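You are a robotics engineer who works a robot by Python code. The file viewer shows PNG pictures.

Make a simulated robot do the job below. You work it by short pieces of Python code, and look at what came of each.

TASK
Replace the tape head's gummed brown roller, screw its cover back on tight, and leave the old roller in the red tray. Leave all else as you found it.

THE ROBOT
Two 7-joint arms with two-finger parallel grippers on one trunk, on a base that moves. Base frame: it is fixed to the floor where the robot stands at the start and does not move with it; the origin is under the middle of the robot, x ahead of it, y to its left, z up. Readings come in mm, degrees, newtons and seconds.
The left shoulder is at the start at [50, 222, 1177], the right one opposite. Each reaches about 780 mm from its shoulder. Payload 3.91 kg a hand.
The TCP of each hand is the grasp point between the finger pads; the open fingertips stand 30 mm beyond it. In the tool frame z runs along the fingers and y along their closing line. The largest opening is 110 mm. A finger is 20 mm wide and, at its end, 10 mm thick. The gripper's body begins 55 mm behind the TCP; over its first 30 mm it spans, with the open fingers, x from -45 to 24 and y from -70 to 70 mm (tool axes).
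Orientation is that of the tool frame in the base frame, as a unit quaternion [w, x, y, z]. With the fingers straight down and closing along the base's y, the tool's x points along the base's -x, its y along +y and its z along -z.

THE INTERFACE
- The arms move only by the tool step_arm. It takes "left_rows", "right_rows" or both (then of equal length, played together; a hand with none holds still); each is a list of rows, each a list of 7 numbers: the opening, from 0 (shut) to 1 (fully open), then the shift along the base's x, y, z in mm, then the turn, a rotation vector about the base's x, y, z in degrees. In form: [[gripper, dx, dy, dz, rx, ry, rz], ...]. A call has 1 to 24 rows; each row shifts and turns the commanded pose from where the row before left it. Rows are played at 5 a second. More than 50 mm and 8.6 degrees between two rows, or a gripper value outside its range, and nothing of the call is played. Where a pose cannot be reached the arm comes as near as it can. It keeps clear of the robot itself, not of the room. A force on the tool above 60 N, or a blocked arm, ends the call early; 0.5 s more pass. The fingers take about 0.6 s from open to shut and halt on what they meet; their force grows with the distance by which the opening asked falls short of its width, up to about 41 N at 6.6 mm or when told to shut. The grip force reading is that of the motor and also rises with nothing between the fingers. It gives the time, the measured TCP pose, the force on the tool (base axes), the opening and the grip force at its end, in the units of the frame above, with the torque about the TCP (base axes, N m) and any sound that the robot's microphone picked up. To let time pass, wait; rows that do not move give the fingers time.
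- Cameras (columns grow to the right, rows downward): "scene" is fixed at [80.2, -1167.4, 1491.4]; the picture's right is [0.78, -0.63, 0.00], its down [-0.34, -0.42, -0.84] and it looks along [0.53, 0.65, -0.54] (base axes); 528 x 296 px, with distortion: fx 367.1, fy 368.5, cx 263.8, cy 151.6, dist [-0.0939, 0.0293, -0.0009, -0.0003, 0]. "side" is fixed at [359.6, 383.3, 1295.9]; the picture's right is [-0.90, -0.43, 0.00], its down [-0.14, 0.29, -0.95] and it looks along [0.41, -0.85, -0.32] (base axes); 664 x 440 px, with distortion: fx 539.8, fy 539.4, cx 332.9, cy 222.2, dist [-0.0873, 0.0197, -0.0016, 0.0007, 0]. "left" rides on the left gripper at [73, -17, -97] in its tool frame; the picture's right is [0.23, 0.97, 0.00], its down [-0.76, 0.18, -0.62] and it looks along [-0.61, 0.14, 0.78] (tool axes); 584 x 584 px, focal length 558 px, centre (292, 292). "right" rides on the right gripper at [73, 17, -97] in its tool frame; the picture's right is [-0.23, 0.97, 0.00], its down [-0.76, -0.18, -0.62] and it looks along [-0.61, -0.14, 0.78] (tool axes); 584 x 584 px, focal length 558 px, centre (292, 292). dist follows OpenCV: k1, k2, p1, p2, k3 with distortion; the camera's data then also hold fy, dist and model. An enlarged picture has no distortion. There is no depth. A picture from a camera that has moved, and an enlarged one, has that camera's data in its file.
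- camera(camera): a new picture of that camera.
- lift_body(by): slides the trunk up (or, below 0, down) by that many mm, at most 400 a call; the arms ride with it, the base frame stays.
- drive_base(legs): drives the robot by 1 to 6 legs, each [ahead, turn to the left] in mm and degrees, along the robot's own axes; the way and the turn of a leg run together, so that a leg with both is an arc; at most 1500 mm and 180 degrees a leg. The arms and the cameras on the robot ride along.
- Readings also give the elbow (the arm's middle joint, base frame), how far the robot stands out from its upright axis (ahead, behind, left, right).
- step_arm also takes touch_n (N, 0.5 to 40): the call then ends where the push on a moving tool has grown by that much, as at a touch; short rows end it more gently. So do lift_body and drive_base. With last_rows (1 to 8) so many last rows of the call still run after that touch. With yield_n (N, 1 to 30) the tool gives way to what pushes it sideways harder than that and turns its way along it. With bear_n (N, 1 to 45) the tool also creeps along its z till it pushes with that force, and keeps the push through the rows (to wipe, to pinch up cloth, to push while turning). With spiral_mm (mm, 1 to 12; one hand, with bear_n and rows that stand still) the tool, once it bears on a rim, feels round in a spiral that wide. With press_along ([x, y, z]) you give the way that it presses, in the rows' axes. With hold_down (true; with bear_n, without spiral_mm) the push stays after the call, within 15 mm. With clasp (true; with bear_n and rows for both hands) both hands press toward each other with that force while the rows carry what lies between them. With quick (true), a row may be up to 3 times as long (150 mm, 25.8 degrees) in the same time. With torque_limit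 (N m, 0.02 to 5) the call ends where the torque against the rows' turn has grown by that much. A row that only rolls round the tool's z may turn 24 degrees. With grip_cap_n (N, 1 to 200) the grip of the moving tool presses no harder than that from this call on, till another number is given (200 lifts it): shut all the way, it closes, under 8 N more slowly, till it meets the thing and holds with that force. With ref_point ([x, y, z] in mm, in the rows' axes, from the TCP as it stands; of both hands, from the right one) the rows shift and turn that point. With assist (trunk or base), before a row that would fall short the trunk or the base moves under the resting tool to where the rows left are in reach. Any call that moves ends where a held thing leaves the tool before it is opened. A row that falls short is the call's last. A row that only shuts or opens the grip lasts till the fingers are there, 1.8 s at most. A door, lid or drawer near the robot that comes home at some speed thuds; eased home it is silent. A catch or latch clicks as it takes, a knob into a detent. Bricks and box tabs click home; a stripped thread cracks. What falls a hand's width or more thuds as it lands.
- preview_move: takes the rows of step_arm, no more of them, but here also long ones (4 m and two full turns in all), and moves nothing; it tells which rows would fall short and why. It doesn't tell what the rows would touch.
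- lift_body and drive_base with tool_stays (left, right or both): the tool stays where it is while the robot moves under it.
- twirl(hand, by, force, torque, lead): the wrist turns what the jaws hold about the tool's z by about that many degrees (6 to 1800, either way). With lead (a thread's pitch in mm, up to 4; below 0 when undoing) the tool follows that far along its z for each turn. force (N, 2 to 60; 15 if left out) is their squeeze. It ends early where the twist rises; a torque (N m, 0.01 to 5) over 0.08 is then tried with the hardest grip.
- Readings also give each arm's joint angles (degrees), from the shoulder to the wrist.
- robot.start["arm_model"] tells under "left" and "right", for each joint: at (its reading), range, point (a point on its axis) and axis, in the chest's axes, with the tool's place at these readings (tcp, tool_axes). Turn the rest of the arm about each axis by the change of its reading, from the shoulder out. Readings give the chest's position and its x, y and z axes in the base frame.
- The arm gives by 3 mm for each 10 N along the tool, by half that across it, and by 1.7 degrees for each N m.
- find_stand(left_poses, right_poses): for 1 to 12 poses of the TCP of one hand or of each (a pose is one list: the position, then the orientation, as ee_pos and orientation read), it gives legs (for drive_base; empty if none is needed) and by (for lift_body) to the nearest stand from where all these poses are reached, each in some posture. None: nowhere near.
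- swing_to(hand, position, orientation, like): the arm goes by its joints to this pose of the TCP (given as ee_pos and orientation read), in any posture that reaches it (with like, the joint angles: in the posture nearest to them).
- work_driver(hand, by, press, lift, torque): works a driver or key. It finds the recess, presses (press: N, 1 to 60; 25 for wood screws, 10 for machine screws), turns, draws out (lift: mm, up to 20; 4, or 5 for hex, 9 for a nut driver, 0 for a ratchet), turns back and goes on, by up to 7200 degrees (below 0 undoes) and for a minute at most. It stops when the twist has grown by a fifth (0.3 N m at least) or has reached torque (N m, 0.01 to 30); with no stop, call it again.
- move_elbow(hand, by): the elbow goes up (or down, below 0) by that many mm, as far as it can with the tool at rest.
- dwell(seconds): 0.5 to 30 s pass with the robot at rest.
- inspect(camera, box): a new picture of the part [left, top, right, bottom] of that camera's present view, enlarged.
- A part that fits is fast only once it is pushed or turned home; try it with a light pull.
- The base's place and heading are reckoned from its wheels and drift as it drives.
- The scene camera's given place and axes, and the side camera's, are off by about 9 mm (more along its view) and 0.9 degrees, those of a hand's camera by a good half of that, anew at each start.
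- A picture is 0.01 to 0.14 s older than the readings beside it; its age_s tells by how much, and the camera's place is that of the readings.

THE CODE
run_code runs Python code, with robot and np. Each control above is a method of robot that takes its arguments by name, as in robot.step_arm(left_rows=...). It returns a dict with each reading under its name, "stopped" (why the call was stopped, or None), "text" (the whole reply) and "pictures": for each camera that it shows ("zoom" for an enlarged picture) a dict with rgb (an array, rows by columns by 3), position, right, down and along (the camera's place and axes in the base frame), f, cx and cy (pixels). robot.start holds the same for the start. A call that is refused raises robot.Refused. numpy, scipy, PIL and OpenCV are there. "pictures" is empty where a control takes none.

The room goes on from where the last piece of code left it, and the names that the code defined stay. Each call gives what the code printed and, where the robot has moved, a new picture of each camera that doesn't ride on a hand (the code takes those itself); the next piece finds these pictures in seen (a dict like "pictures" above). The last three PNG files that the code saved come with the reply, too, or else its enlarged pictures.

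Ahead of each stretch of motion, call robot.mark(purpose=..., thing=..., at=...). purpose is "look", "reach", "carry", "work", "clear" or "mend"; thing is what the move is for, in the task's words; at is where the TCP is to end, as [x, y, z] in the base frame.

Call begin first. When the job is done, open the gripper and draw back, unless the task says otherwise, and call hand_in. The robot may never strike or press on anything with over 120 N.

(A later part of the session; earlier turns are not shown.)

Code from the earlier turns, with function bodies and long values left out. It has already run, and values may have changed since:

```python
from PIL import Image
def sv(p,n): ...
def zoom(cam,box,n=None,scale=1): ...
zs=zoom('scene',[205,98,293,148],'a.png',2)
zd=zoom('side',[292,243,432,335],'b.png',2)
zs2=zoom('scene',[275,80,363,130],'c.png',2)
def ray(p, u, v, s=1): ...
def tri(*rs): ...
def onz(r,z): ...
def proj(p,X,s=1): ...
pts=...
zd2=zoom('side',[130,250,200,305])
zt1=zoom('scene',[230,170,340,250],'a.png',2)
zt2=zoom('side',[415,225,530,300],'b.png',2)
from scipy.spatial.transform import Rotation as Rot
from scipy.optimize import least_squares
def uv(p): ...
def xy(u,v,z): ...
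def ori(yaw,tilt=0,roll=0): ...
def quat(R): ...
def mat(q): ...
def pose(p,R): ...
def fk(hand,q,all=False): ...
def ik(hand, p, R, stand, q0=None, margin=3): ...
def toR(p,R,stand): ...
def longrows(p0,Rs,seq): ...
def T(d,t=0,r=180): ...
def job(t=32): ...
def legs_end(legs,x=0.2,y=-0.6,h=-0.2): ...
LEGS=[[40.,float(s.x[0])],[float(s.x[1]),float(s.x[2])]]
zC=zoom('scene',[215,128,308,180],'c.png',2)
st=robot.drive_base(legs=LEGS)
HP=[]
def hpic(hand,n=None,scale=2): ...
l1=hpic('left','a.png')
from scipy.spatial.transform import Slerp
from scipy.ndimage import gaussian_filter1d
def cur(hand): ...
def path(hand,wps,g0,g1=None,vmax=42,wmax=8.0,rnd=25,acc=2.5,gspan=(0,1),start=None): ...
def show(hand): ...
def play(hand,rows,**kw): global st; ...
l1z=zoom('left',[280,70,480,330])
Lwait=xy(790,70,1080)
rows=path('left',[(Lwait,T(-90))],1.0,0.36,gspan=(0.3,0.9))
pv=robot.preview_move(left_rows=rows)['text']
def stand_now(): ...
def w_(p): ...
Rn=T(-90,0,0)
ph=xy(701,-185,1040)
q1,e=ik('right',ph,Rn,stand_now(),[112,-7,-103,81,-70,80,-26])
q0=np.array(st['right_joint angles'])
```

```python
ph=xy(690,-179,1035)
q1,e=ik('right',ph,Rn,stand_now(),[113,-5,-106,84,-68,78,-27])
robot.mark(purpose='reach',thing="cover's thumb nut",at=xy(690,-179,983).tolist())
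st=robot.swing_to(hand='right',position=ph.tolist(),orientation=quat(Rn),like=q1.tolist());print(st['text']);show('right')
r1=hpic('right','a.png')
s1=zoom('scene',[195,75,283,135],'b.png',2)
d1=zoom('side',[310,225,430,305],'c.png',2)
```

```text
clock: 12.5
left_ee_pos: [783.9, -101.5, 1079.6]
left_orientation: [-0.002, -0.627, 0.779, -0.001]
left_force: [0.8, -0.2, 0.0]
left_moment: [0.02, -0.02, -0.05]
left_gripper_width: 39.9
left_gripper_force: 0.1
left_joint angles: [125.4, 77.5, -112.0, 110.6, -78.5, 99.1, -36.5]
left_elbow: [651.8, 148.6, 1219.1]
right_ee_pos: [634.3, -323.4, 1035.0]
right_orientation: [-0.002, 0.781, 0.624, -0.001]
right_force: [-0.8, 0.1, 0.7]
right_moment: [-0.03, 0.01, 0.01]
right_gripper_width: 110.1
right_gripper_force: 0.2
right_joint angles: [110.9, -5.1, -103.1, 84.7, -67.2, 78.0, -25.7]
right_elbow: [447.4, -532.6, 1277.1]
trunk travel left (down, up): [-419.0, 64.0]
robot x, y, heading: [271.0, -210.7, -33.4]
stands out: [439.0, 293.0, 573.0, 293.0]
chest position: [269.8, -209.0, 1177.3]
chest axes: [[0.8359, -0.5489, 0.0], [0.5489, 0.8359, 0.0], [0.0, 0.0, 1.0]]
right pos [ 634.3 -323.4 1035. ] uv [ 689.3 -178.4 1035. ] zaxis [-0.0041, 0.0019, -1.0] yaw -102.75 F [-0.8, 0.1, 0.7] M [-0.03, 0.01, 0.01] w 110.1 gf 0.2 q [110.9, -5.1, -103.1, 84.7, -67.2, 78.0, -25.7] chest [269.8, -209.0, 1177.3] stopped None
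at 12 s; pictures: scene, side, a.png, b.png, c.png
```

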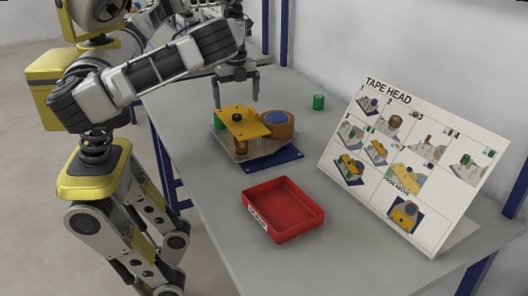

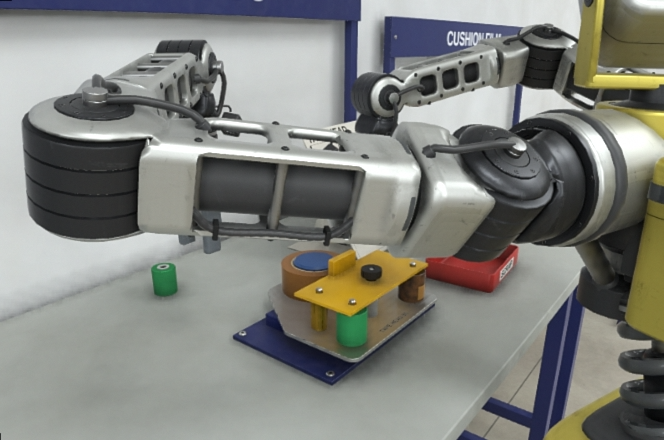

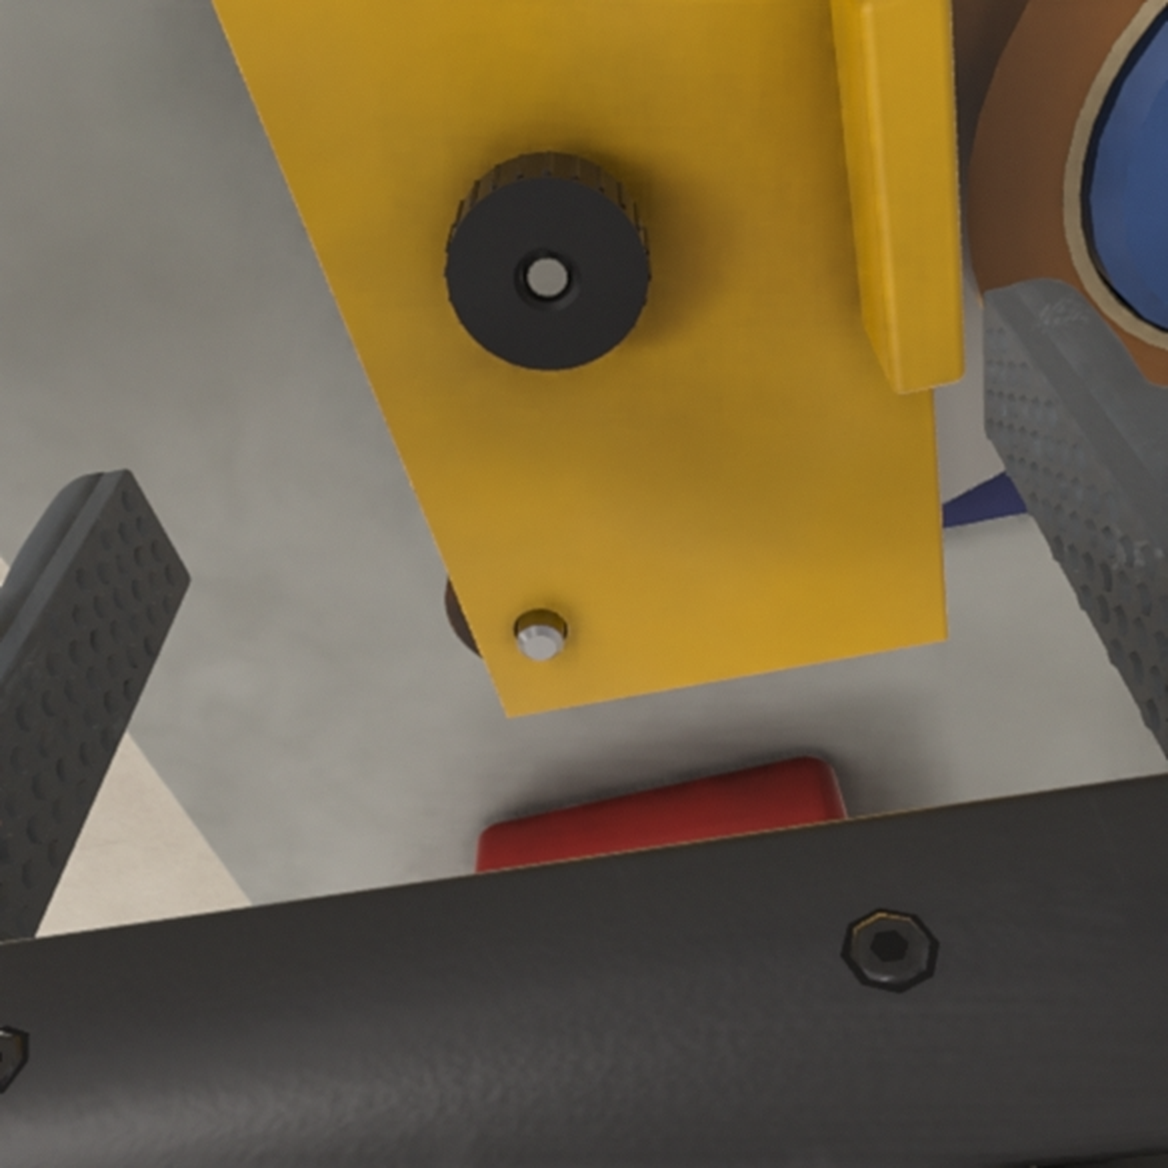

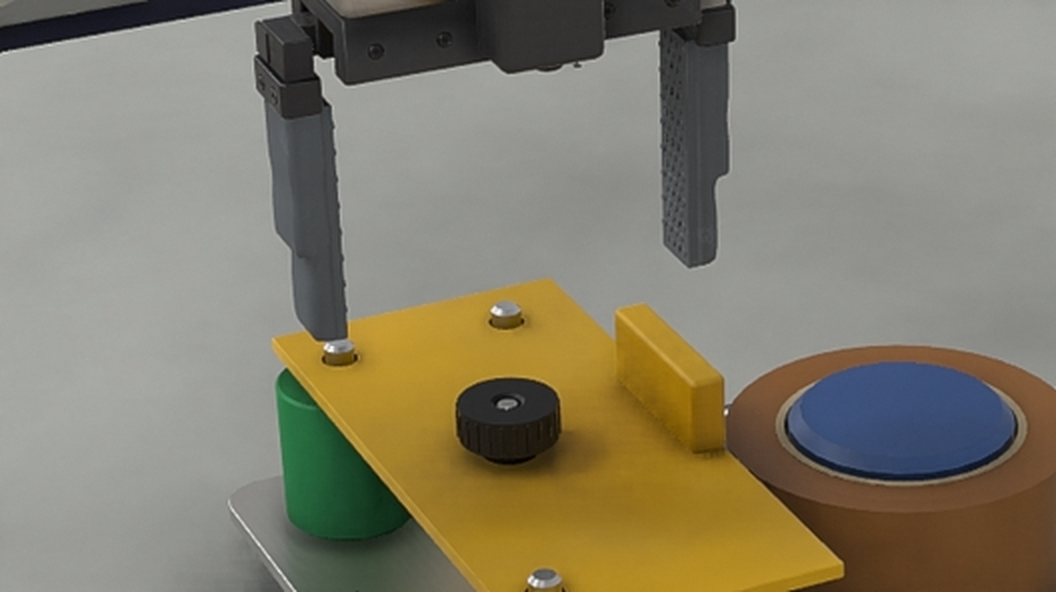

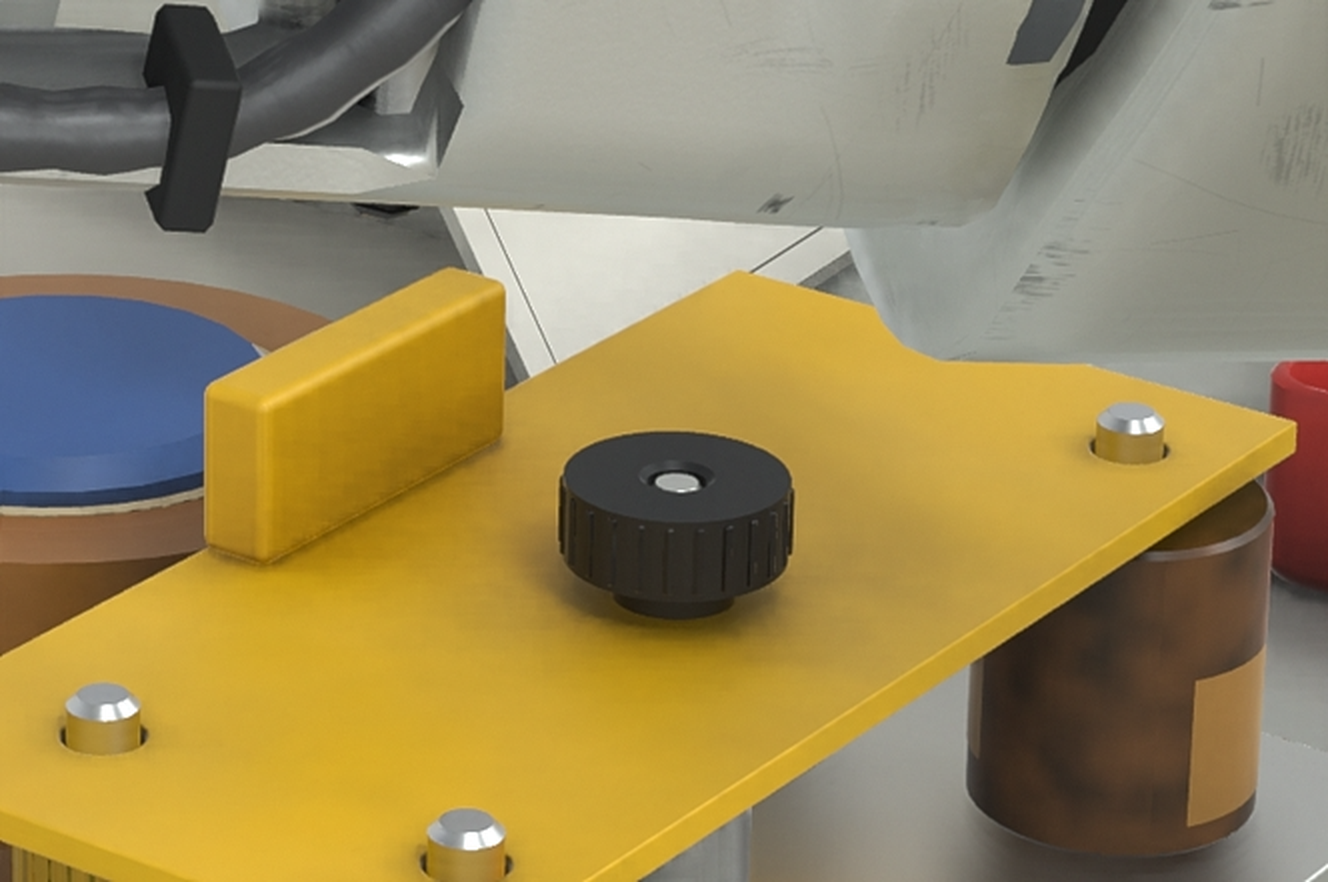

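```python
OBS=[]  # (cam id, picture, name or ('tool',tcp,R,sx,y), u, v, scale, sigma px in scaled picture)
for k,(a,b) in pts.items():
    sg=4 if k.startswith('tab') else 1.5
    OBS+= [('scene',zs,k,*a,2,sg),('side',zd,k,*b,2,sg)]
OBS+=[('scene',zs2,'new',523,196,2,1.5),('side',zd2,'new',320,132,1,1.5),('scene',zs2,'newb',512,338,2,5),('side',zd2,'newb',341,333,1,5)]
for k,(a,b) in {'FL':((211,156),(885,574)),'BL':((522,40),(127,395)),'BR':((817,307),(490,117)),'FR':((478,465),(1180,252))}.items():
    OBS+= [('scene',zt1,k,*a,2,5),('side',zt2,k,*b,2,6)]
OBS+=[('scene',zt1,'lab1',256,245,2,1.5),('side',zt2,'lab1',981,543,2,1.5),('scene',zt1,'lab2',394,405,2,1.5),('side',zt2,'lab2',1135,369,2,1.5)]
OBS+=[('left',l1z,'pinB',405,217,1,1.5),('left',l1z,'c_B',289,162,1,2),('left',l1z,'c_far',313,506,1,1.5),('left',l1z,'s1',157,95,1,1.5),('left',l1z,'s2',216,548,1,1.5),
('scene',zC,'s1',375,461,2,1.5),('scene',zC,'s2',960,290,2,1.5)]
OBS+=[('right',r1,'nut',548,279,2,2),('right',r1,'pinB',541,644,2,1.5),('right',r1,'c_B',509,717,2,1.5),('right',r1,'c_far',947,639,2,1.5)]
def tl(hand,sx,sy): 
    p,R=cur(hand);return ('tool',p,R,sx,sy*st[hand+'_gripper_width']/2)
for sx,sy,u,v in [(1,-1,128,470),(-1,-1,190,578),(1,1,984,292),(-1,1,986,437)]: OBS.append(('right',r1,tl('right',sx,sy),u,v,2,3))
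for sx,sy,u,v in [(1,1,664,247),(-1,1,690,267),(-1,-1,346,338)]: OBS.append(('scene',s1,tl('right',sx,sy),u,v,2,2))
for sx,sy,u,v in [(1,-1,124,251),(-1,-1,127,398),(1,1,1014,434),(-1,1,951,546)]: OBS.append(('left',l1,('tool',l1['tcp'],l1['R'],sx,sy*55.1),u,v,2,3))
CAMS=['scene','side','left','right']
def campose(c,p,x):
    i=CAMS.index(c);d=x[6*i:6*i+6]
    Rc=np.array([p['right'],p['down'],p['along']]).T;pos=np.array(p['position'],float)
    pos=pos+Rc@d[:3];Rc=Rc@Rot.from_rotvec(np.radians(d[3:])).as_matrix()
    if i<2:
        Rd=Rot.from_euler('z',x[26],degrees=True).as_matrix();c0=np.array([270,-210,0.])
        pos=Rd@(pos-c0)+c0+np.array([x[24],x[25],0]);Rc=Rd@Rc
    return pos,Rc
def fixp(c,p):
    pos,Rc=campose(c,p,BX);q=dict(p);q.update(position=pos,right=Rc[:,0],down=Rc[:,1],along=Rc[:,2]);return q
CONS=[]
def bundle(verbose=True):
    global BX,Q
    names=sorted({o[2] for o in OBS if isinstance(o[2],str)})
    x0=np.zeros(30+3*len(names));x0[27:30]=[9.5,30,0]
    for j,n in enumerate(names):
        rs=[ray(o[1],o[3],o[4],o[5]) for o in OBS if isinstance(o[2],str) and o[2]==n]
        x0[30+3*j:33+3*j]=tri(*rs)[0] if len(rs)>1 else onz(rs[0],940)
    def f(x):
        q={n:x[30+3*j:33+3*j] for j,n in enumerate(names)};res=[];cc={}
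        for c,p,n,u,v,s,sg in OBS:
            if id(p) not in cc: cc[id(p)]=campose(c,p,x)
            pos,Rc=cc[id(p)]
            X=q[n] if isinstance(n,str) else n[1]+n[2]@np.array([n[3]*x[27],n[4]+np.sign(n[4])*x[29],x[28]])
            d=Rc.T@(X-pos)
            res+=[((p['cx']+p['f']*d[0]/d[2]+.5)*s-.5-u)/sg,((p['cy']+p['f']*d[1]/d[2]+.5)*s-.5-v)/sg]
        for i in range(4):
            k=1 if i<2 else .55
            res+=list(x[6*i:6*i+3]/(k*np.array([4,4,8])))+list(x[6*i+3:6*i+6]/(k*.52))
        res+=[x[24]/15,x[25]/15,x[26]/1.5,(x[27]-9.5)/1,(x[28]-30)/.5,x[29]/.7]
        for a,b in [('c_G','c_K'),('c_K','c_far'),('c_far','c_B'),('c_B','c_G'),('pinG','pinK'),('pinG','pinB')]: res.append((q[a][2]-q[b][2])/.2)
        res+=list((q['new']-q['newb'])[:2]/.2)
        for fn in CONS: res+=list(fn(q))
        return np.array(res)
    s=least_squares(f,x0,loss='soft_l1',f_scale=2);BX=s.x
    C=np.sqrt(np.diag(np.linalg.pinv(s.jac.T@s.jac)))
    Q={n:BX[30+3*j:33+3*j] for j,n in enumerate(names)}
    if verbose:
        with np.printoptions(precision=2): print(BX[:24].reshape(4,6),BX[24:30])
        for j,n in enumerate(names): print(n,Q[n],'uv',uv(Q[n]),'+-',C[30+3*j:33+3*j])
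        rr=s.fun[:2*len(OBS)].reshape(-1,2);print('rms',np.sqrt((rr**2).mean()))
        for o,r_ in zip(OBS,rr):
            if np.abs(r_).max()>1.8: print('  ',o[0],o[2] if isinstance(o[2],str) else o[2][3:],r_*o[6])
bundle()
```

```text
[[-0.2   1.56 -4.53 -0.4  -0.63 -0.  ]
 [-1.64 -1.36 -6.56 -0.02  0.02 -0.21]
 [-0.13  2.39  3.24  0.15  0.39  0.64]
 [ 2.53 -5.13 -1.51 -0.08  0.51 -0.22]] [-3.61  5.31  0.67  9.76 29.96  1.18]
BL [ 620.  -566.4  889.1] uv [ 727.9 -418.8  889.1] +- [1.5 2.2 1.5]
BR [ 599.4 -737.1  888.8] uv [ 744.8 -589.9  888.8] +- [2.1 2.5 1.6]
FL [ 488.  -550.9  888.8] uv [ 595.7 -432.2  888.8] +- [1.4 2.2 1.4]
FR [ 467.2 -722.7  888.9] uv [ 612.6 -604.5  888.9] +- [2.  2.6 1.5]
c_B [ 574.8 -417.8  945.3] uv [ 651.6 -283.5  945.3] +- [0.5 0.6 0.7]
c_G [ 617.6 -201.5  945.3] uv [646.6 -63.  945.3] +- [0.8 0.9 0.7]
c_K [ 717.8 -221.8  945.3] uv [748.8 -61.2 945.3] +- [0.9 0.9 0.7]
c_far [ 674.3 -437.7  945.3] uv [ 753.1 -281.4  945.3] +- [0.6 0.6 0.7]
lab1 [ 478.9 -590.7  880.3] uv [ 595.4 -473.   880.3] +- [1.3 1.6 1. ]
lab2 [ 467.9 -680.4  880.9] uv [ 604.  -563.   880.9] +- [1.7 1.9 1.1]
new [1035.5 -281.1  900.9] uv [1071.8  -50.3  900.9] +- [2.3 1.9 1.3]
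newb [1035.5 -281.1  849.2] uv [1071.8  -50.3  849.2] +- [2.3 1.9 1.8]
nut [ 635.5 -317.3  963.8] uv [ 689.1 -172.3  963.8] +- [0.3 0.4 0.7]
pinB [ 594.3 -396.   951.5] uv [ 666.  -258.   951.5] +- [0.4 0.5 0.7]
pinG [ 627.5 -228.8  951.5] uv [662.2 -87.5 951.5] +- [0.7 0.8 0.7]
pinK [ 686.6 -240.5  951.5] uv [722.4 -86.2 951.5] +- [0.7 0.8 0.7]
s1 [ 580.8 -447.3  860.4] uv [ 663.9 -311.   860.4] +- [0.8 0.9 1.2]
s2 [ 753.6 -482.   860.2] uv [ 840.1 -307.4  860.2] +- [1.2 1.2 1.3]
tabF [ 684.8 -356.7  971.2] uv [ 745.7 -200.1  971.2] +- [0.8 1.1 1. ]
tabK [ 696.1 -300.   971.6] uv [ 744.6 -142.2  971.6] +- [0.9 1.2 1. ]
rms 0.46310006993466213
   right (-1, 55.05) [-1.7 -6.1]
at 12 s; pictures: none, as the robot has not moved
```

```python
YAW=-11.2
TH=np.radians(YAW); U=np.array([np.cos(TH),np.sin(TH),0]); V=np.array([-np.sin(TH),np.cos(TH),0])
def T(d,t=0,r=180): return ori(d+YAW,t,r)
NUT=np.array([635.5,-317.3,980.5])
rows=path('right',[(NUT,ori(-102.5))],0.44,0.44,vmax=12,acc=3);print(np.array(rows))
robot.mark(purpose='reach',thing="cover's thumb nut",at=NUT.tolist())
play('right',rows)
r2=hpic('right','a.png')
s2=zoom('scene',[195,90,283,140],'b.png',2)
d2=zoom('side',[315,235,425,308],'c.png',2)
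```

```text
[[  0.4   0.    0.2  -1.7  -0.   -0.    0. ]
 [  0.4   0.1   0.6  -5.2  -0.   -0.    0. ]
 [  0.4   0.2   1.   -8.7  -0.   -0.    0. ]
 [  0.4   0.3   1.3 -11.6  -0.   -0.    0.1]
 [  0.4   0.3   1.3 -11.6  -0.   -0.    0.1]
 [  0.4   0.2   1.   -8.7  -0.   -0.    0. ]
 [  0.4   0.1   0.6  -5.2  -0.   -0.    0. ]
 [  0.4   0.    0.2  -1.7  -0.   -0.    0. ]]
["right joints allow a turn about the tool's z of: [210.0, -150.0]"]
right pos [ 636.9 -317.9  981.1] uv [ 686.5 -188.1  981.1] zaxis [0.0022, -0.0059, -1.0] yaw -102.18 F [-0.9, 0.3, -0.8] M [0.0, 0.01, -0.01] w 48.4 gf 0.0 q [105.8, -7.5, -107.6, 84.9, -72.1, 72.8, -23.9] chest [269.8, -209.0, 1177.3] stopped None
at 14 s; pictures: scene, side, a.png, b.png, c.png
```

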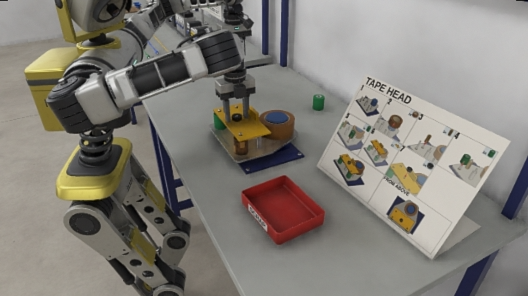

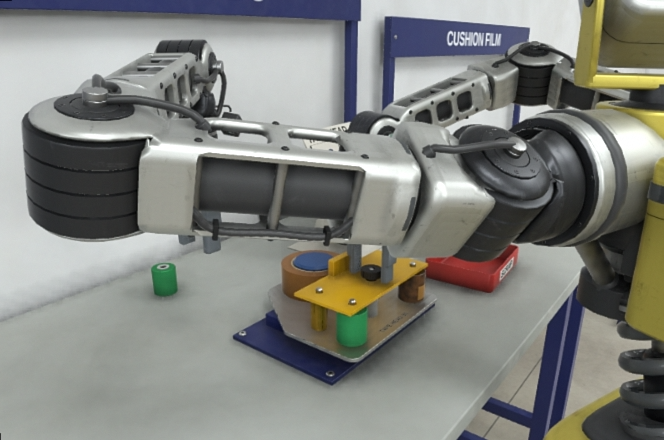

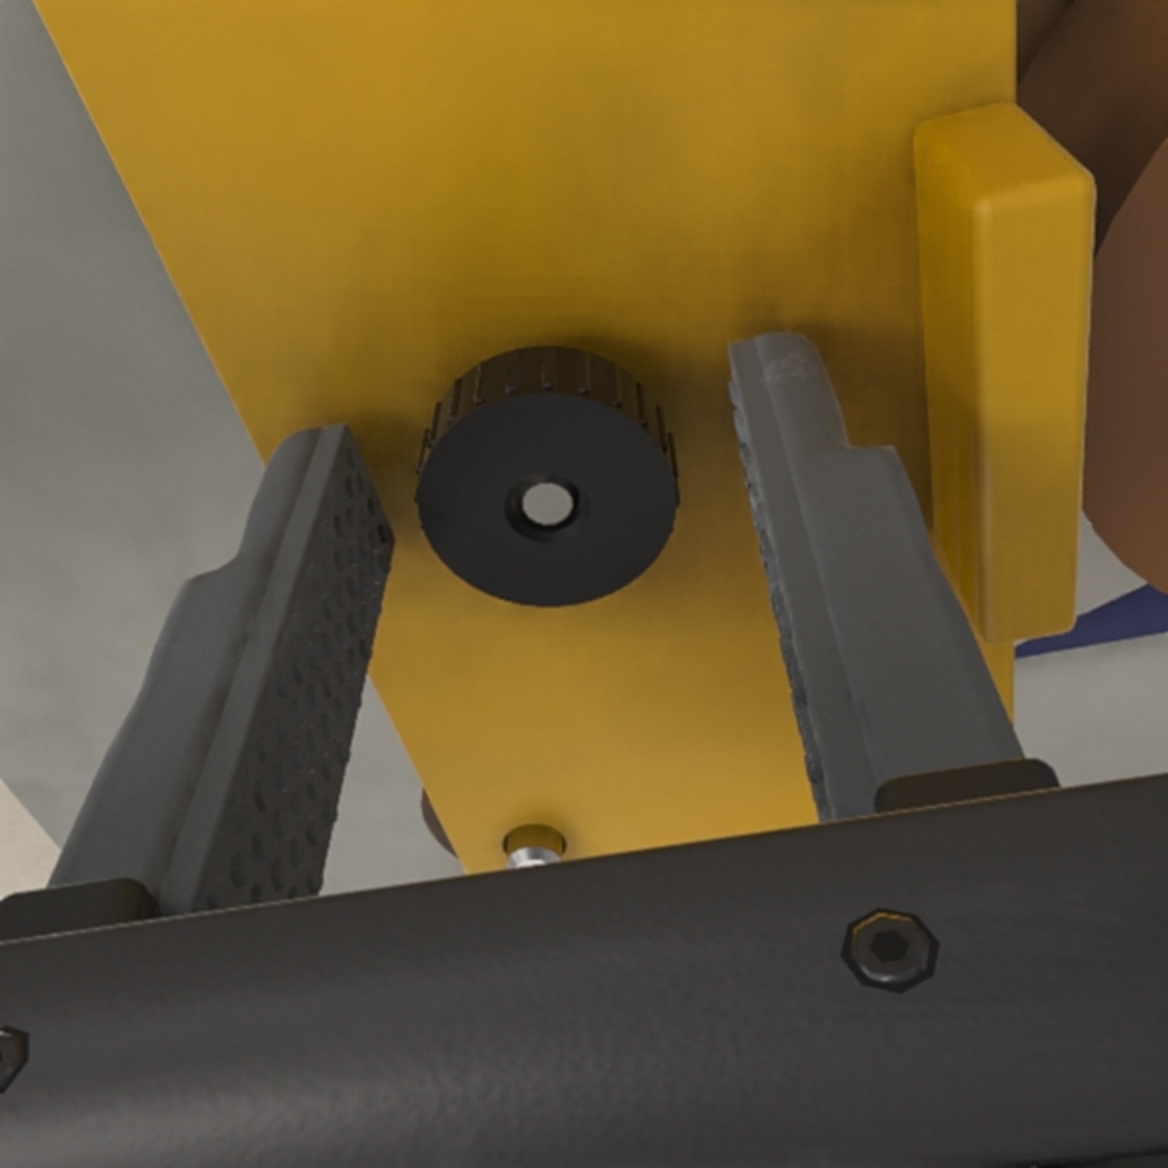

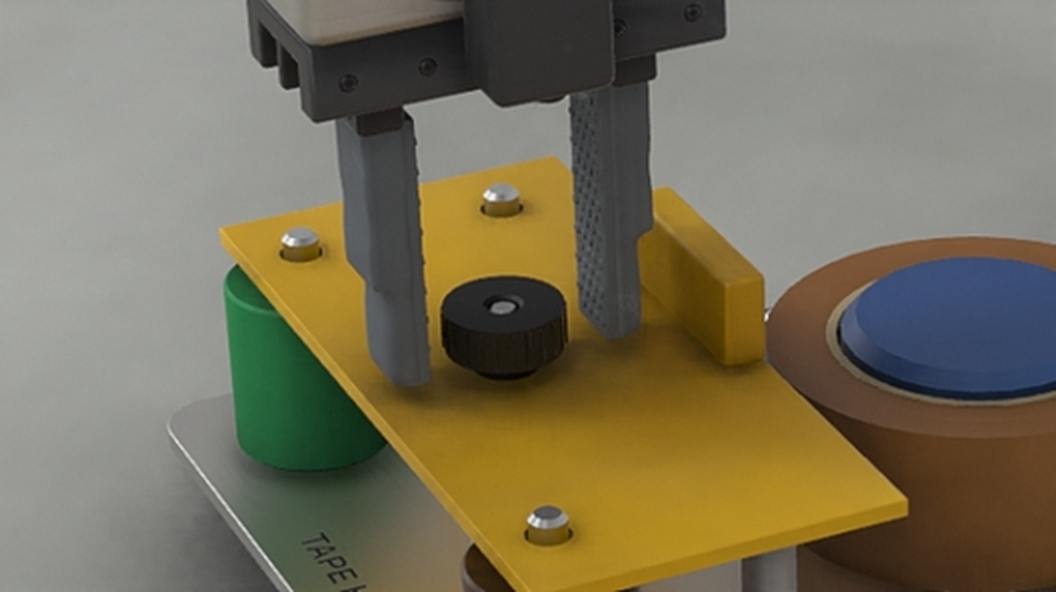

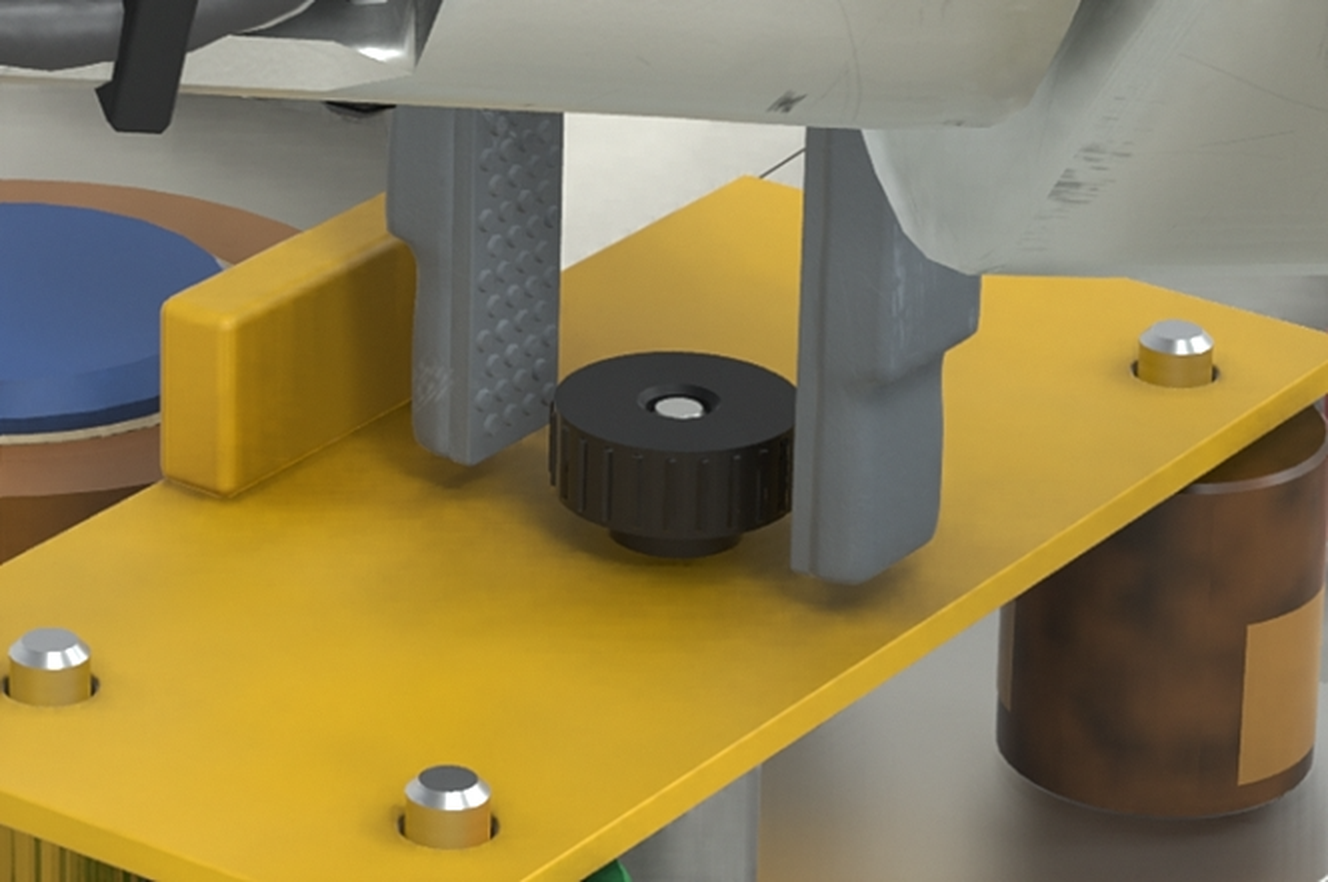

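```python
OBS+=[('right',r2,'nut',547,508,2,2)]
for sx,sy,u,v in [(1,-1,346,424),(-1,-1,395,541),(1,1,727,345)]: OBS.append(('right',r2,tl('right',sx,sy),u,v,2,3))
for sx,sy,u,v in [(1,1,580,313),(-1,1,608,339),(-1,-1,430,382)]: OBS.append(('scene',s2,tl('right',sx,sy),u,v,2,2))
for sx,sy,u,v in [(1,1,471,466),(1,-1,791,569)]: OBS.append(('side',d2,tl('right',sx,sy),u,v,2,2))
bundle()
p,R=cur('right');print('nut in tool',R.T@(Q['nut']-p))
c=fixp('right',r2);print('dia',np.linalg.norm(onz(ray(c,420,497,2),Q['nut'][2])-onz(ray(c,676,500,2),Q['nut'][2])),'stud',np.linalg.norm(onz(ray(c,523,504,2),Q['nut'][2])-onz(ray(c,573,504,2),Q['nut'][2])))
```

```text
[[-0.93  1.59 -1.34 -0.34 -0.45 -0.15]
 [-1.33 -3.46 -5.74 -0.08 -0.14 -0.14]
 [-0.1   2.08  3.61  0.04  0.38  0.66]
 [ 3.98 -4.36 -1.18  0.03  0.26 -0.25]] [-5.15  7.4   0.39  9.7  29.97  1.03]
BL [ 619.7 -566.1  889.3] uv [ 717.9 -434.9  889.3] +- [1.4 2.1 1.4]
BR [ 598.6 -736.   888.9] uv [ 730.2 -605.8  888.9] +- [1.9 2.3 1.5]
FL [ 487.9 -550.1  888.9] uv [ 585.4 -444.9  888.9] +- [1.3 2.1 1.3]
FR [ 466.4 -721.2  888.9] uv [ 597.6 -616.8  888.9] +- [1.8 2.4 1.4]
c_B [ 575.  -418.   945.5] uv [ 645.3 -298.3  945.5] +- [0.5 0.5 0.6]
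c_G [ 618.8 -202.5  945.5] uv [646.4 -78.4 945.5] +- [0.5 0.7 0.6]
c_K [ 719.2 -223.1  945.6] uv [748.8 -79.1 945.6] +- [0.6 0.7 0.6]
c_far [ 674.5 -438.   945.6] uv [ 746.7 -298.6  945.6] +- [0.5 0.6 0.6]
lab1 [ 478.6 -589.7  880.3] uv [ 584.  -485.5  880.3] +- [1.2 1.4 0.8]
lab2 [ 467.3 -679.1  880.9] uv [ 590.3 -575.4  880.9] +- [1.5 1.7 0.9]
new [1037.1 -282.9  901.7] uv [1072.3  -76.1  901.7] +- [2.  1.6 1.1]
newb [1037.1 -282.9  849.9] uv [1072.3  -76.1  849.9] +- [2.  1.6 1.6]
nut [ 636.  -317.8  964.1] uv [ 685.6 -188.2  964.1] +- [0.2 0.3 0.6]
pinB [ 594.6 -396.3  951.8] uv [ 660.3 -273.3  951.8] +- [0.4 0.4 0.6]
pinG [ 628.6 -229.8  951.8] uv [ 661.3 -103.3  951.8] +- [0.4 0.6 0.6]
pinK [ 687.7 -241.6  951.8] uv [ 721.6 -103.4  951.8] +- [0.5 0.6 0.6]
s1 [ 581.2 -447.5  860.8] uv [ 657.  -326.1  860.8] +- [0.8 0.8 1. ]
s2 [ 754.1 -482.3  860.5] uv [ 833.4 -326.6  860.5] +- [1.1 1.1 1.2]
tabF [ 685.2 -357.4  971.5] uv [ 741.6 -217.5  971.5] +- [0.7 1.1 0.9]
tabK [ 696.9 -300.9  972. ] uv [ 742.1 -159.8  972. ] +- [0.8 1.1 0.9]
rms 0.806947725605195
   right (1, -55.05) [-5.6 -6.2]
   right (1, 55.05) [-6.5 -2.2]
   right (-1, 55.05) [ -7.6 -10.5]
   right (1, 24.2) [8.7 3.6]
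nut in tool [ 0.  -0.9 17. ]
dia 31.37643009453769 stud 6.15176132943987
at 14 s; pictures: none, as the robot has not moved
```

```python
robot.mark(purpose='work',thing="cover's thumb nut",at=[636,-317.8,990])
play('right',[[0.3,-0.9,0.15,-0.3,0,0,0],[0,0,0,0,0,0,0],[0,0,0,0,0,0,0]])
if np.linalg.norm(st['right_force'])<10:
    N0=cur('right')
    st=robot.twirl(hand='right',by=-720,force=25,torque=1.5,lead=-1.25);print(st['text']);show('right')
    r3=hpic('right','a.png',1)
    d3=zoom('side',[315,235,425,308],'c.png',2)
```

```text
["right joints allow a turn about the tool's z of: [210.0, -150.0]"]
right pos [ 635.7 -316.9  981. ] uv [ 685.1 -187.4  981. ] zaxis [0.005, -0.0062, -1.0] yaw -102.18 F [3.4, 0.0, -0.7] M [-0.02, -0.04, 0.02] w 30.6 gf 40.6 q [105.8, -7.5, -107.7, 85.2, -72.3, 72.5, -23.5] chest [270.2, -209.0, 1177.3] stopped None
clock: 46.8
left_ee_pos: [784.0, -101.6, 1079.7]
left_orientation: [-0.002, -0.627, 0.779, -0.001]
left_force: [-0.2, -0.4, 1.0]
left_mean force: [-0.04, -0.01, 0.07]
left_moment: [0.02, 0.04, 0.02]
left_gripper_width: 39.9
left_gripper_force: 0.1
left_joint angles: [125.4, 77.5, -112.0, 110.6, -78.5, 99.0, -36.5]
left_elbow: [651.8, 148.6, 1219.1]
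right_ee_pos: [635.4, -318.4, 985.4]
right_orientation: [0.0, 0.777, 0.63, 0.003]
right_force: [0.8, -0.1, 0.3]
right_mean force: [-0.15, 0.39, -2.86]
right_moment: [0.02, 0.03, -0.01]
right_gripper_width: 48.2
right_gripper_force: 0.0
right_joint angles: [94.9, -4.7, -95.5, 85.4, -84.9, 84.2, -21.9]
right_elbow: [460.4, -546.2, 1203.2]
trunk travel left (down, up): [-419.0, 63.0]
robot x, y, heading: [270.9, -210.7, -33.4]
stands out: [438.0, 293.0, 573.0, 293.0]
chest position: [269.9, -209.0, 1177.3]
chest axes: [[0.8359, -0.5489, 0.0], [0.5489, 0.8359, 0.0], [0.0, 0.0, 1.0]]
fingers rolled: -720.0
strokes: 6
right pos [ 635.4 -318.4  985.4] uv [ 685.1 -188.9  985.4] zaxis [0.0047, 0.0038, -1.0] yaw -101.93 F [0.8, -0.1, 0.3] M [0.02, 0.03, -0.01] w 48.2 gf 0.0 q [94.9, -4.7, -95.5, 85.4, -84.9, 84.2, -21.9] chest [269.9, -209.0, 1177.3] stopped None
at 47 s; pictures: scene, side, a.png, c.png
```

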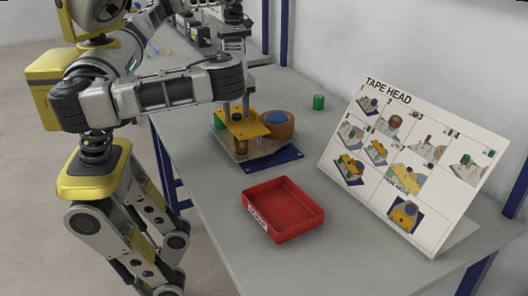

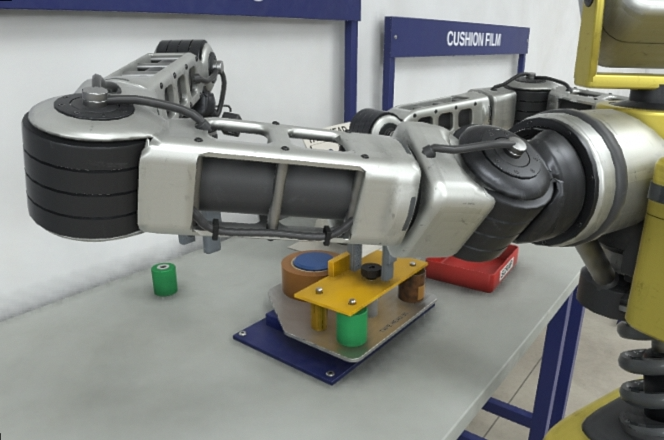

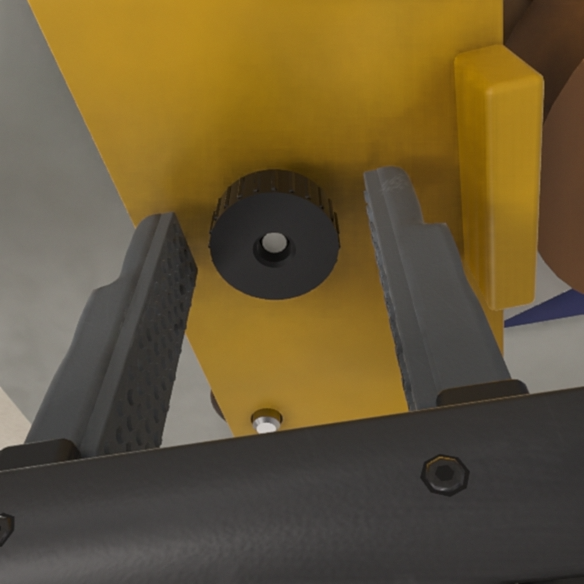

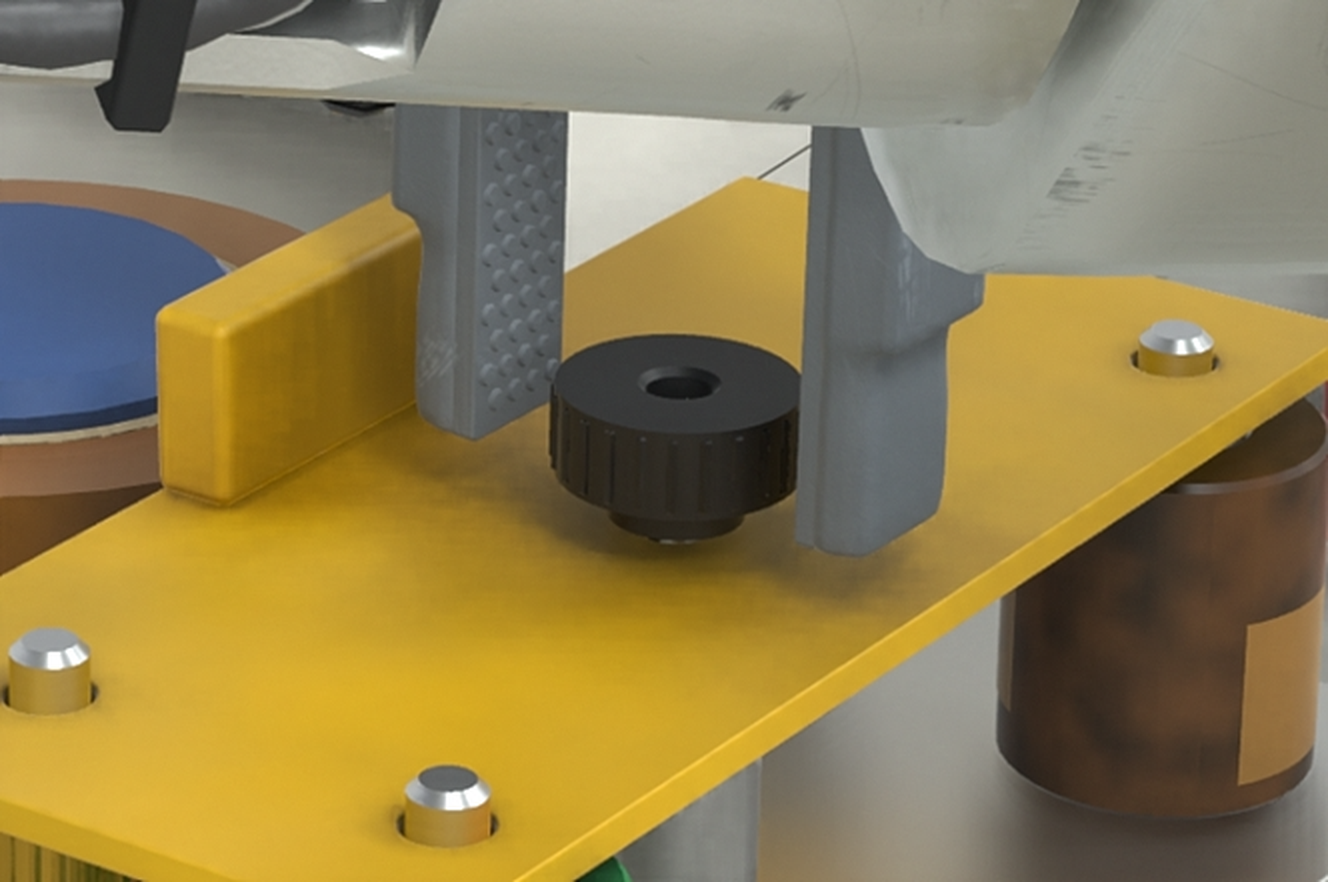

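```python
play('right',[[0.36,0.2,0.3,-2.3,0,0,0]])
st=robot.twirl(hand='right',by=-1800,force=20,lead=-1.25);print(st['text'].split('chest axes')[1]);show('right')
r4=hpic('right','a.png',1)
d4=zoom('side',[315,235,425,308],'c.png',2)
```

```text
["right joints allow a turn about the tool's z of: [190.0, -150.0]"]
right pos [ 636.7 -316.5  983.2] uv [ 686.  -186.8  983.2] zaxis [0.0047, 0.0038, -1.0] yaw -101.93 F [-0.2, -1.0, 0.1] M [-0.01, 0.02, 0.01] w 40.1 gf 0.0 q [94.6, -4.9, -95.8, 85.3, -85.1, 83.9, -21.7] chest [269.8, -209.0, 1177.3] stopped None
: [[0.8359, -0.5489, 0.0], [0.5489, 0.8359, 0.0], [0.0, 0.0, 1.0]]
fingers rolled: -850.0
strokes: 6
stopped: it has come off its thread and is still held
right pos [ 637.5 -318.2  988.7] uv [ 687.2 -188.3  988.7] zaxis [-0.0059, 0.015, -0.9999] yaw 28.71 F [-0.9, -0.4, 0.5] M [-0.02, 0.0, -0.01] w 30.9 gf 19.8 q [91.6, -4.4, -91.3, 84.7, -87.5, 88.2, -153.0] chest [269.9, -209.0, 1177.3] stopped it has come off its thread and is still held
at 79 s; pictures: scene, side, a.png, c.png
```

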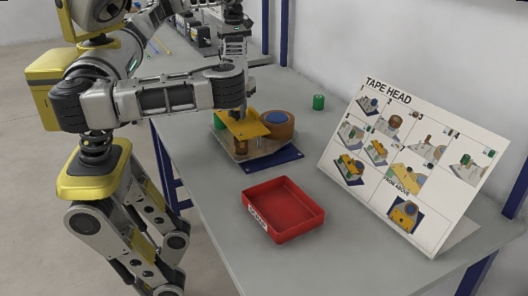

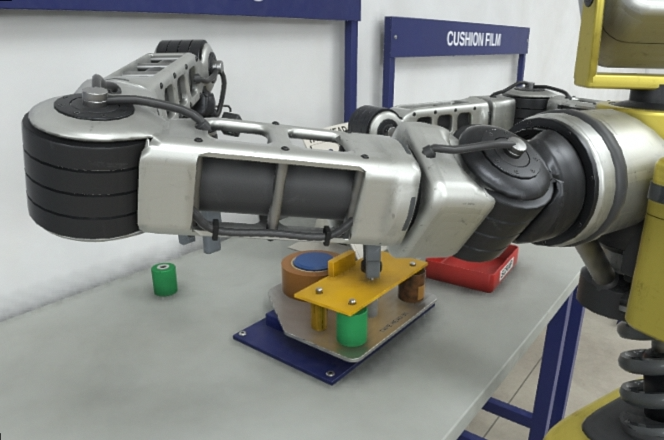

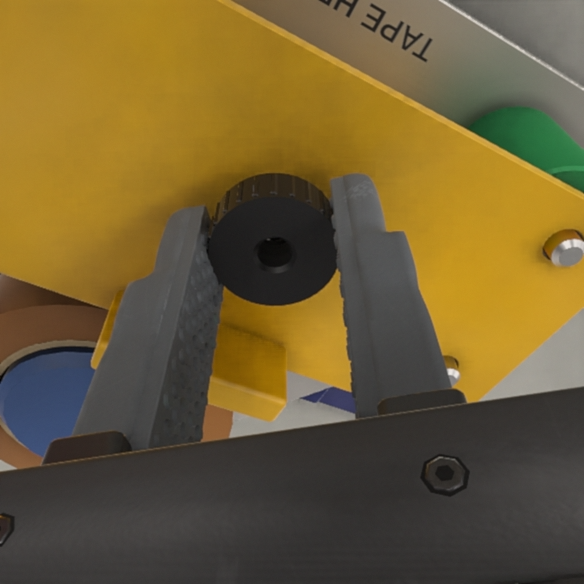

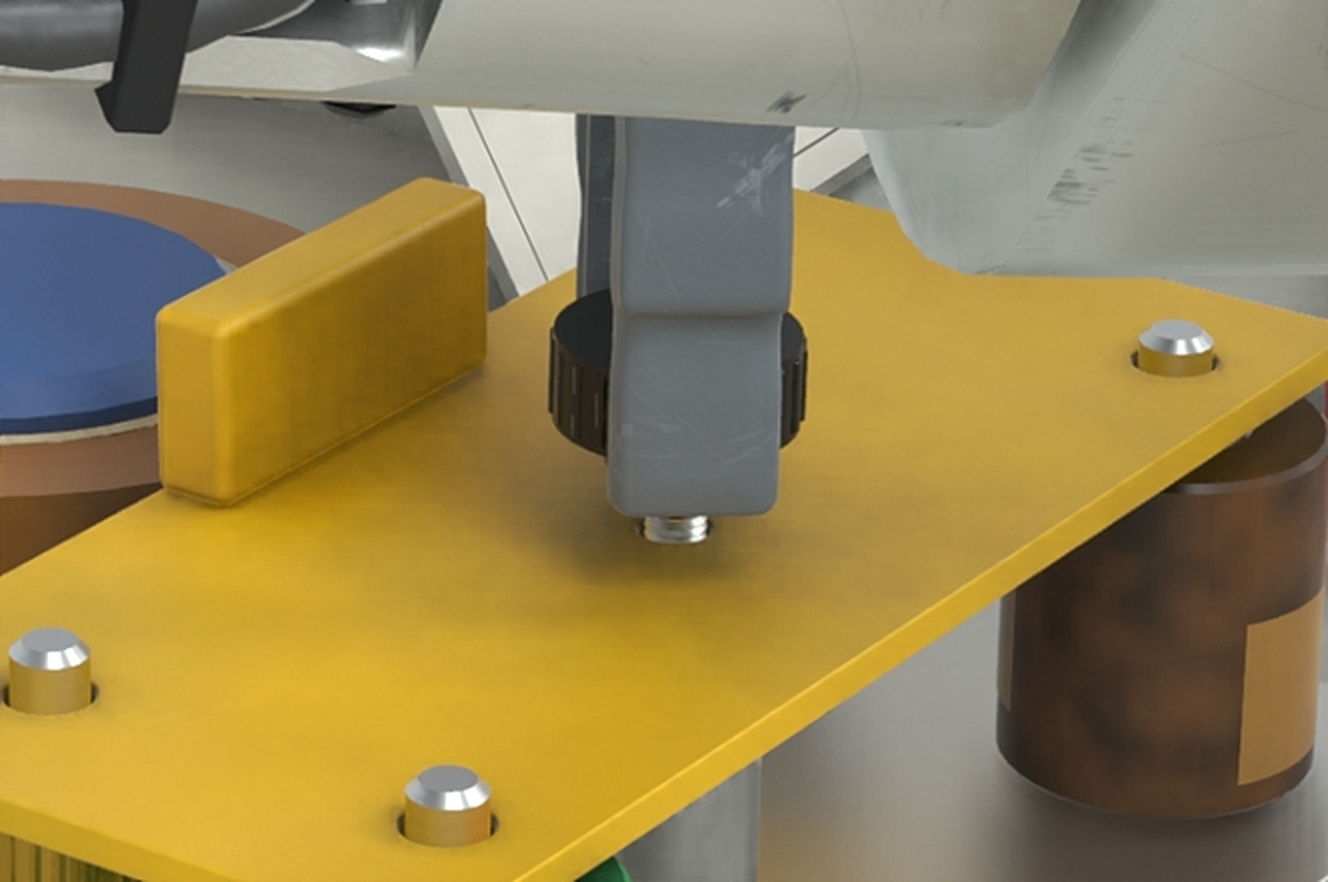

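```python
N1=cur('right');qN1=list(st['right_joint angles'])
s4=zoom('scene',[195,90,283,140])
Rpark=xy(390,-615,1090)
ra=path('right',[(N1[0]+[0,0,22],N1[1])],0,vmax=7,acc=1)
rb=path('right',[(N1[0]+[0,0,60],N1[1]),(xy(590,-420,1075),ori(0)),(Rpark,ori(-45))],0,start=(N1[0]+[0,0,22],N1[1]),rnd=20,acc=2)
rr=ra+rb
TABh=xy(742,-188.6,1018)
lb=path('left',[(xy(745,-170,1055),T(-90)),(TABh,T(-90))],0.36,vmax=36)
n0=len(ra)+4;ll=[[0.36,0,0,0,0,0,0]]*n0+lb
n=max(len(ll),len(rr));ll+=[[0.36,0,0,0,0,0,0]]*(n-len(ll));rr+=[[0,0,0,0,0,0,0]]*(n-len(rr));print(n)
pl=cur('left')[0]+np.cumsum(np.array(ll)[:,1:4],0);pr=N1[0]+np.cumsum(np.array(rr)[:,1:4],0)
print(np.c_[[uv(a) for a in pl],[uv(a) for a in pr],np.linalg.norm((pl-pr)[:,:2],axis=1)])
print(robot.preview_move(left_rows=ll,right_rows=rr)['text'])
print(robot.preview_move(right_rows=longrows(*N1,[(N1[0]+[0,0,60],N1[1]),(xy(590,-420,1075),ori(0)),(Rpark,ori(-45)),(xy(590,-420,1075),ori(0)),(N1[0]+[0,0,60],N1[1]),N1]))['text'])
```

```text
21
[[ 788.8   52.7 1079.7  687.2 -188.3  990.6  261.6]
 [ 788.8   52.7 1079.7  687.2 -188.3  996.2  261.6]
 [ 788.8   52.7 1079.7  687.2 -188.3 1003.2  261.6]
 [ 788.8   52.7 1079.7  687.2 -188.3 1008.8  261.6]
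 [ 788.8   52.7 1079.7  687.2 -188.3 1010.7  261.6]
 [ 788.8   52.7 1079.7  686.9 -188.8 1018.8  262.1]
 [ 788.8   52.7 1079.7  684.7 -194.3 1039.7  268. ]
 [ 788.8   52.7 1079.7  672.7 -222.7 1052.4  298.9]
 [ 788.8   52.7 1079.7  656.7 -261.  1056.9  340.3]
 [ 787.4   45.7 1078.9  640.6 -299.4 1061.3  375.1]
 [ 783.3   24.7 1076.6  624.4 -337.9 1065.7  395.8]
 [ 776.7   -8.6 1072.9  608.2 -376.6 1070.1  404.7]
 [ 769.8  -43.8 1069.   590.3 -413.8 1074.2  411.3]
 [ 762.9  -78.9 1065.1  563.8 -445.4 1076.9  417.1]
 [ 756.  -114.  1061.1  533.7 -474.9 1079.2  423.8]
 [ 749.4 -147.7 1055.2  503.8 -504.1 1081.5  432.8]
 [ 744.7 -173.2 1039.8  473.8 -533.3 1083.7  450.6]
 [ 742.6 -185.  1023.8  443.8 -562.5 1086.   481.4]
 [ 742.  -188.6 1018.   414.9 -590.7 1088.1  518.4]
 [ 742.  -188.6 1018.   396.1 -609.  1089.5  544.4]
 [ 742.  -188.6 1018.   390.  -615.  1090.   552.9]]
every row is in reach
every row is in reach
at 79 s; pictures: scene, side, 083_zoom.png
```

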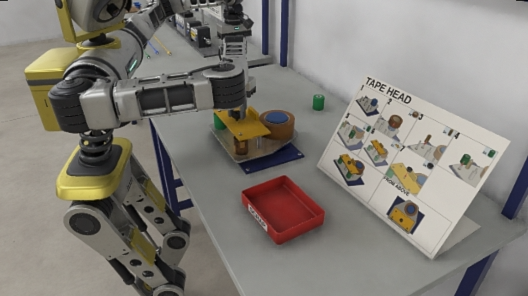

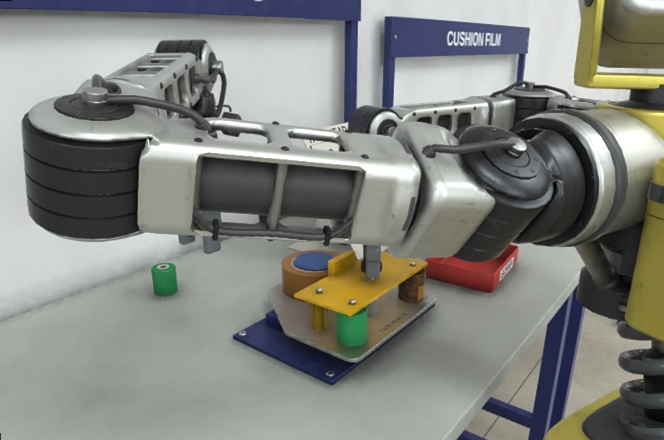

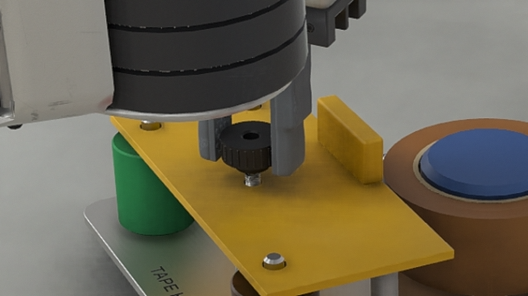

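```python
robot.mark(purpose='carry',thing="cover's thumb nut",at=Rpark.tolist())
st=robot.step_arm(left_rows=ll,right_rows=rr);print(st['text'].split('chest axes')[1]);show('left');show('right');print(st['right_elbow'],st['left_elbow'])
r5=hpic('right')
l2=hpic('left','a.png')
s5=zoom('scene',[195,85,283,140],'b.png',2)
d5=zoom('side',[290,225,432,320],'c.png',2)
```

```text
: [[0.8359, -0.5489, 0.0001], [0.5489, 0.8359, 0.0], [-0.0001, 0.0, 1.0]]
left pos [ 693.1 -330.6 1018.7] uv [ 744.1 -189.7 1018.7] zaxis [-0.0023, 0.0059, -1.0] yaw 78.72 F [-0.3, 0.2, 0.2] M [-0.01, 0.04, 0.0] w 39.9 gf 0.1 q [111.5, 35.6, -110.5, 106.3, -75.1, 78.6, -2.0] chest [269.4, -207.9, 1175.6] stopped None
right pos [ 262.2 -677.9 1092.7] uv [ 388.9 -614.1 1092.7] zaxis [0.0041, 0.0048, -1.0] yaw -44.92 F [-0.1, 0.2, -0.2] M [0.03, 0.01, 0.02] w 30.6 gf 39.8 q [102.8, 100.9, -76.8, 129.3, -74.7, 111.1, -137.4] chest [269.4, -207.9, 1175.6] stopped None
[-3.2, -648.0, 1173.1] [717.9, -48.4, 1263.0]
at 83 s; pictures: scene, side, a.png, b.png, c.png
```

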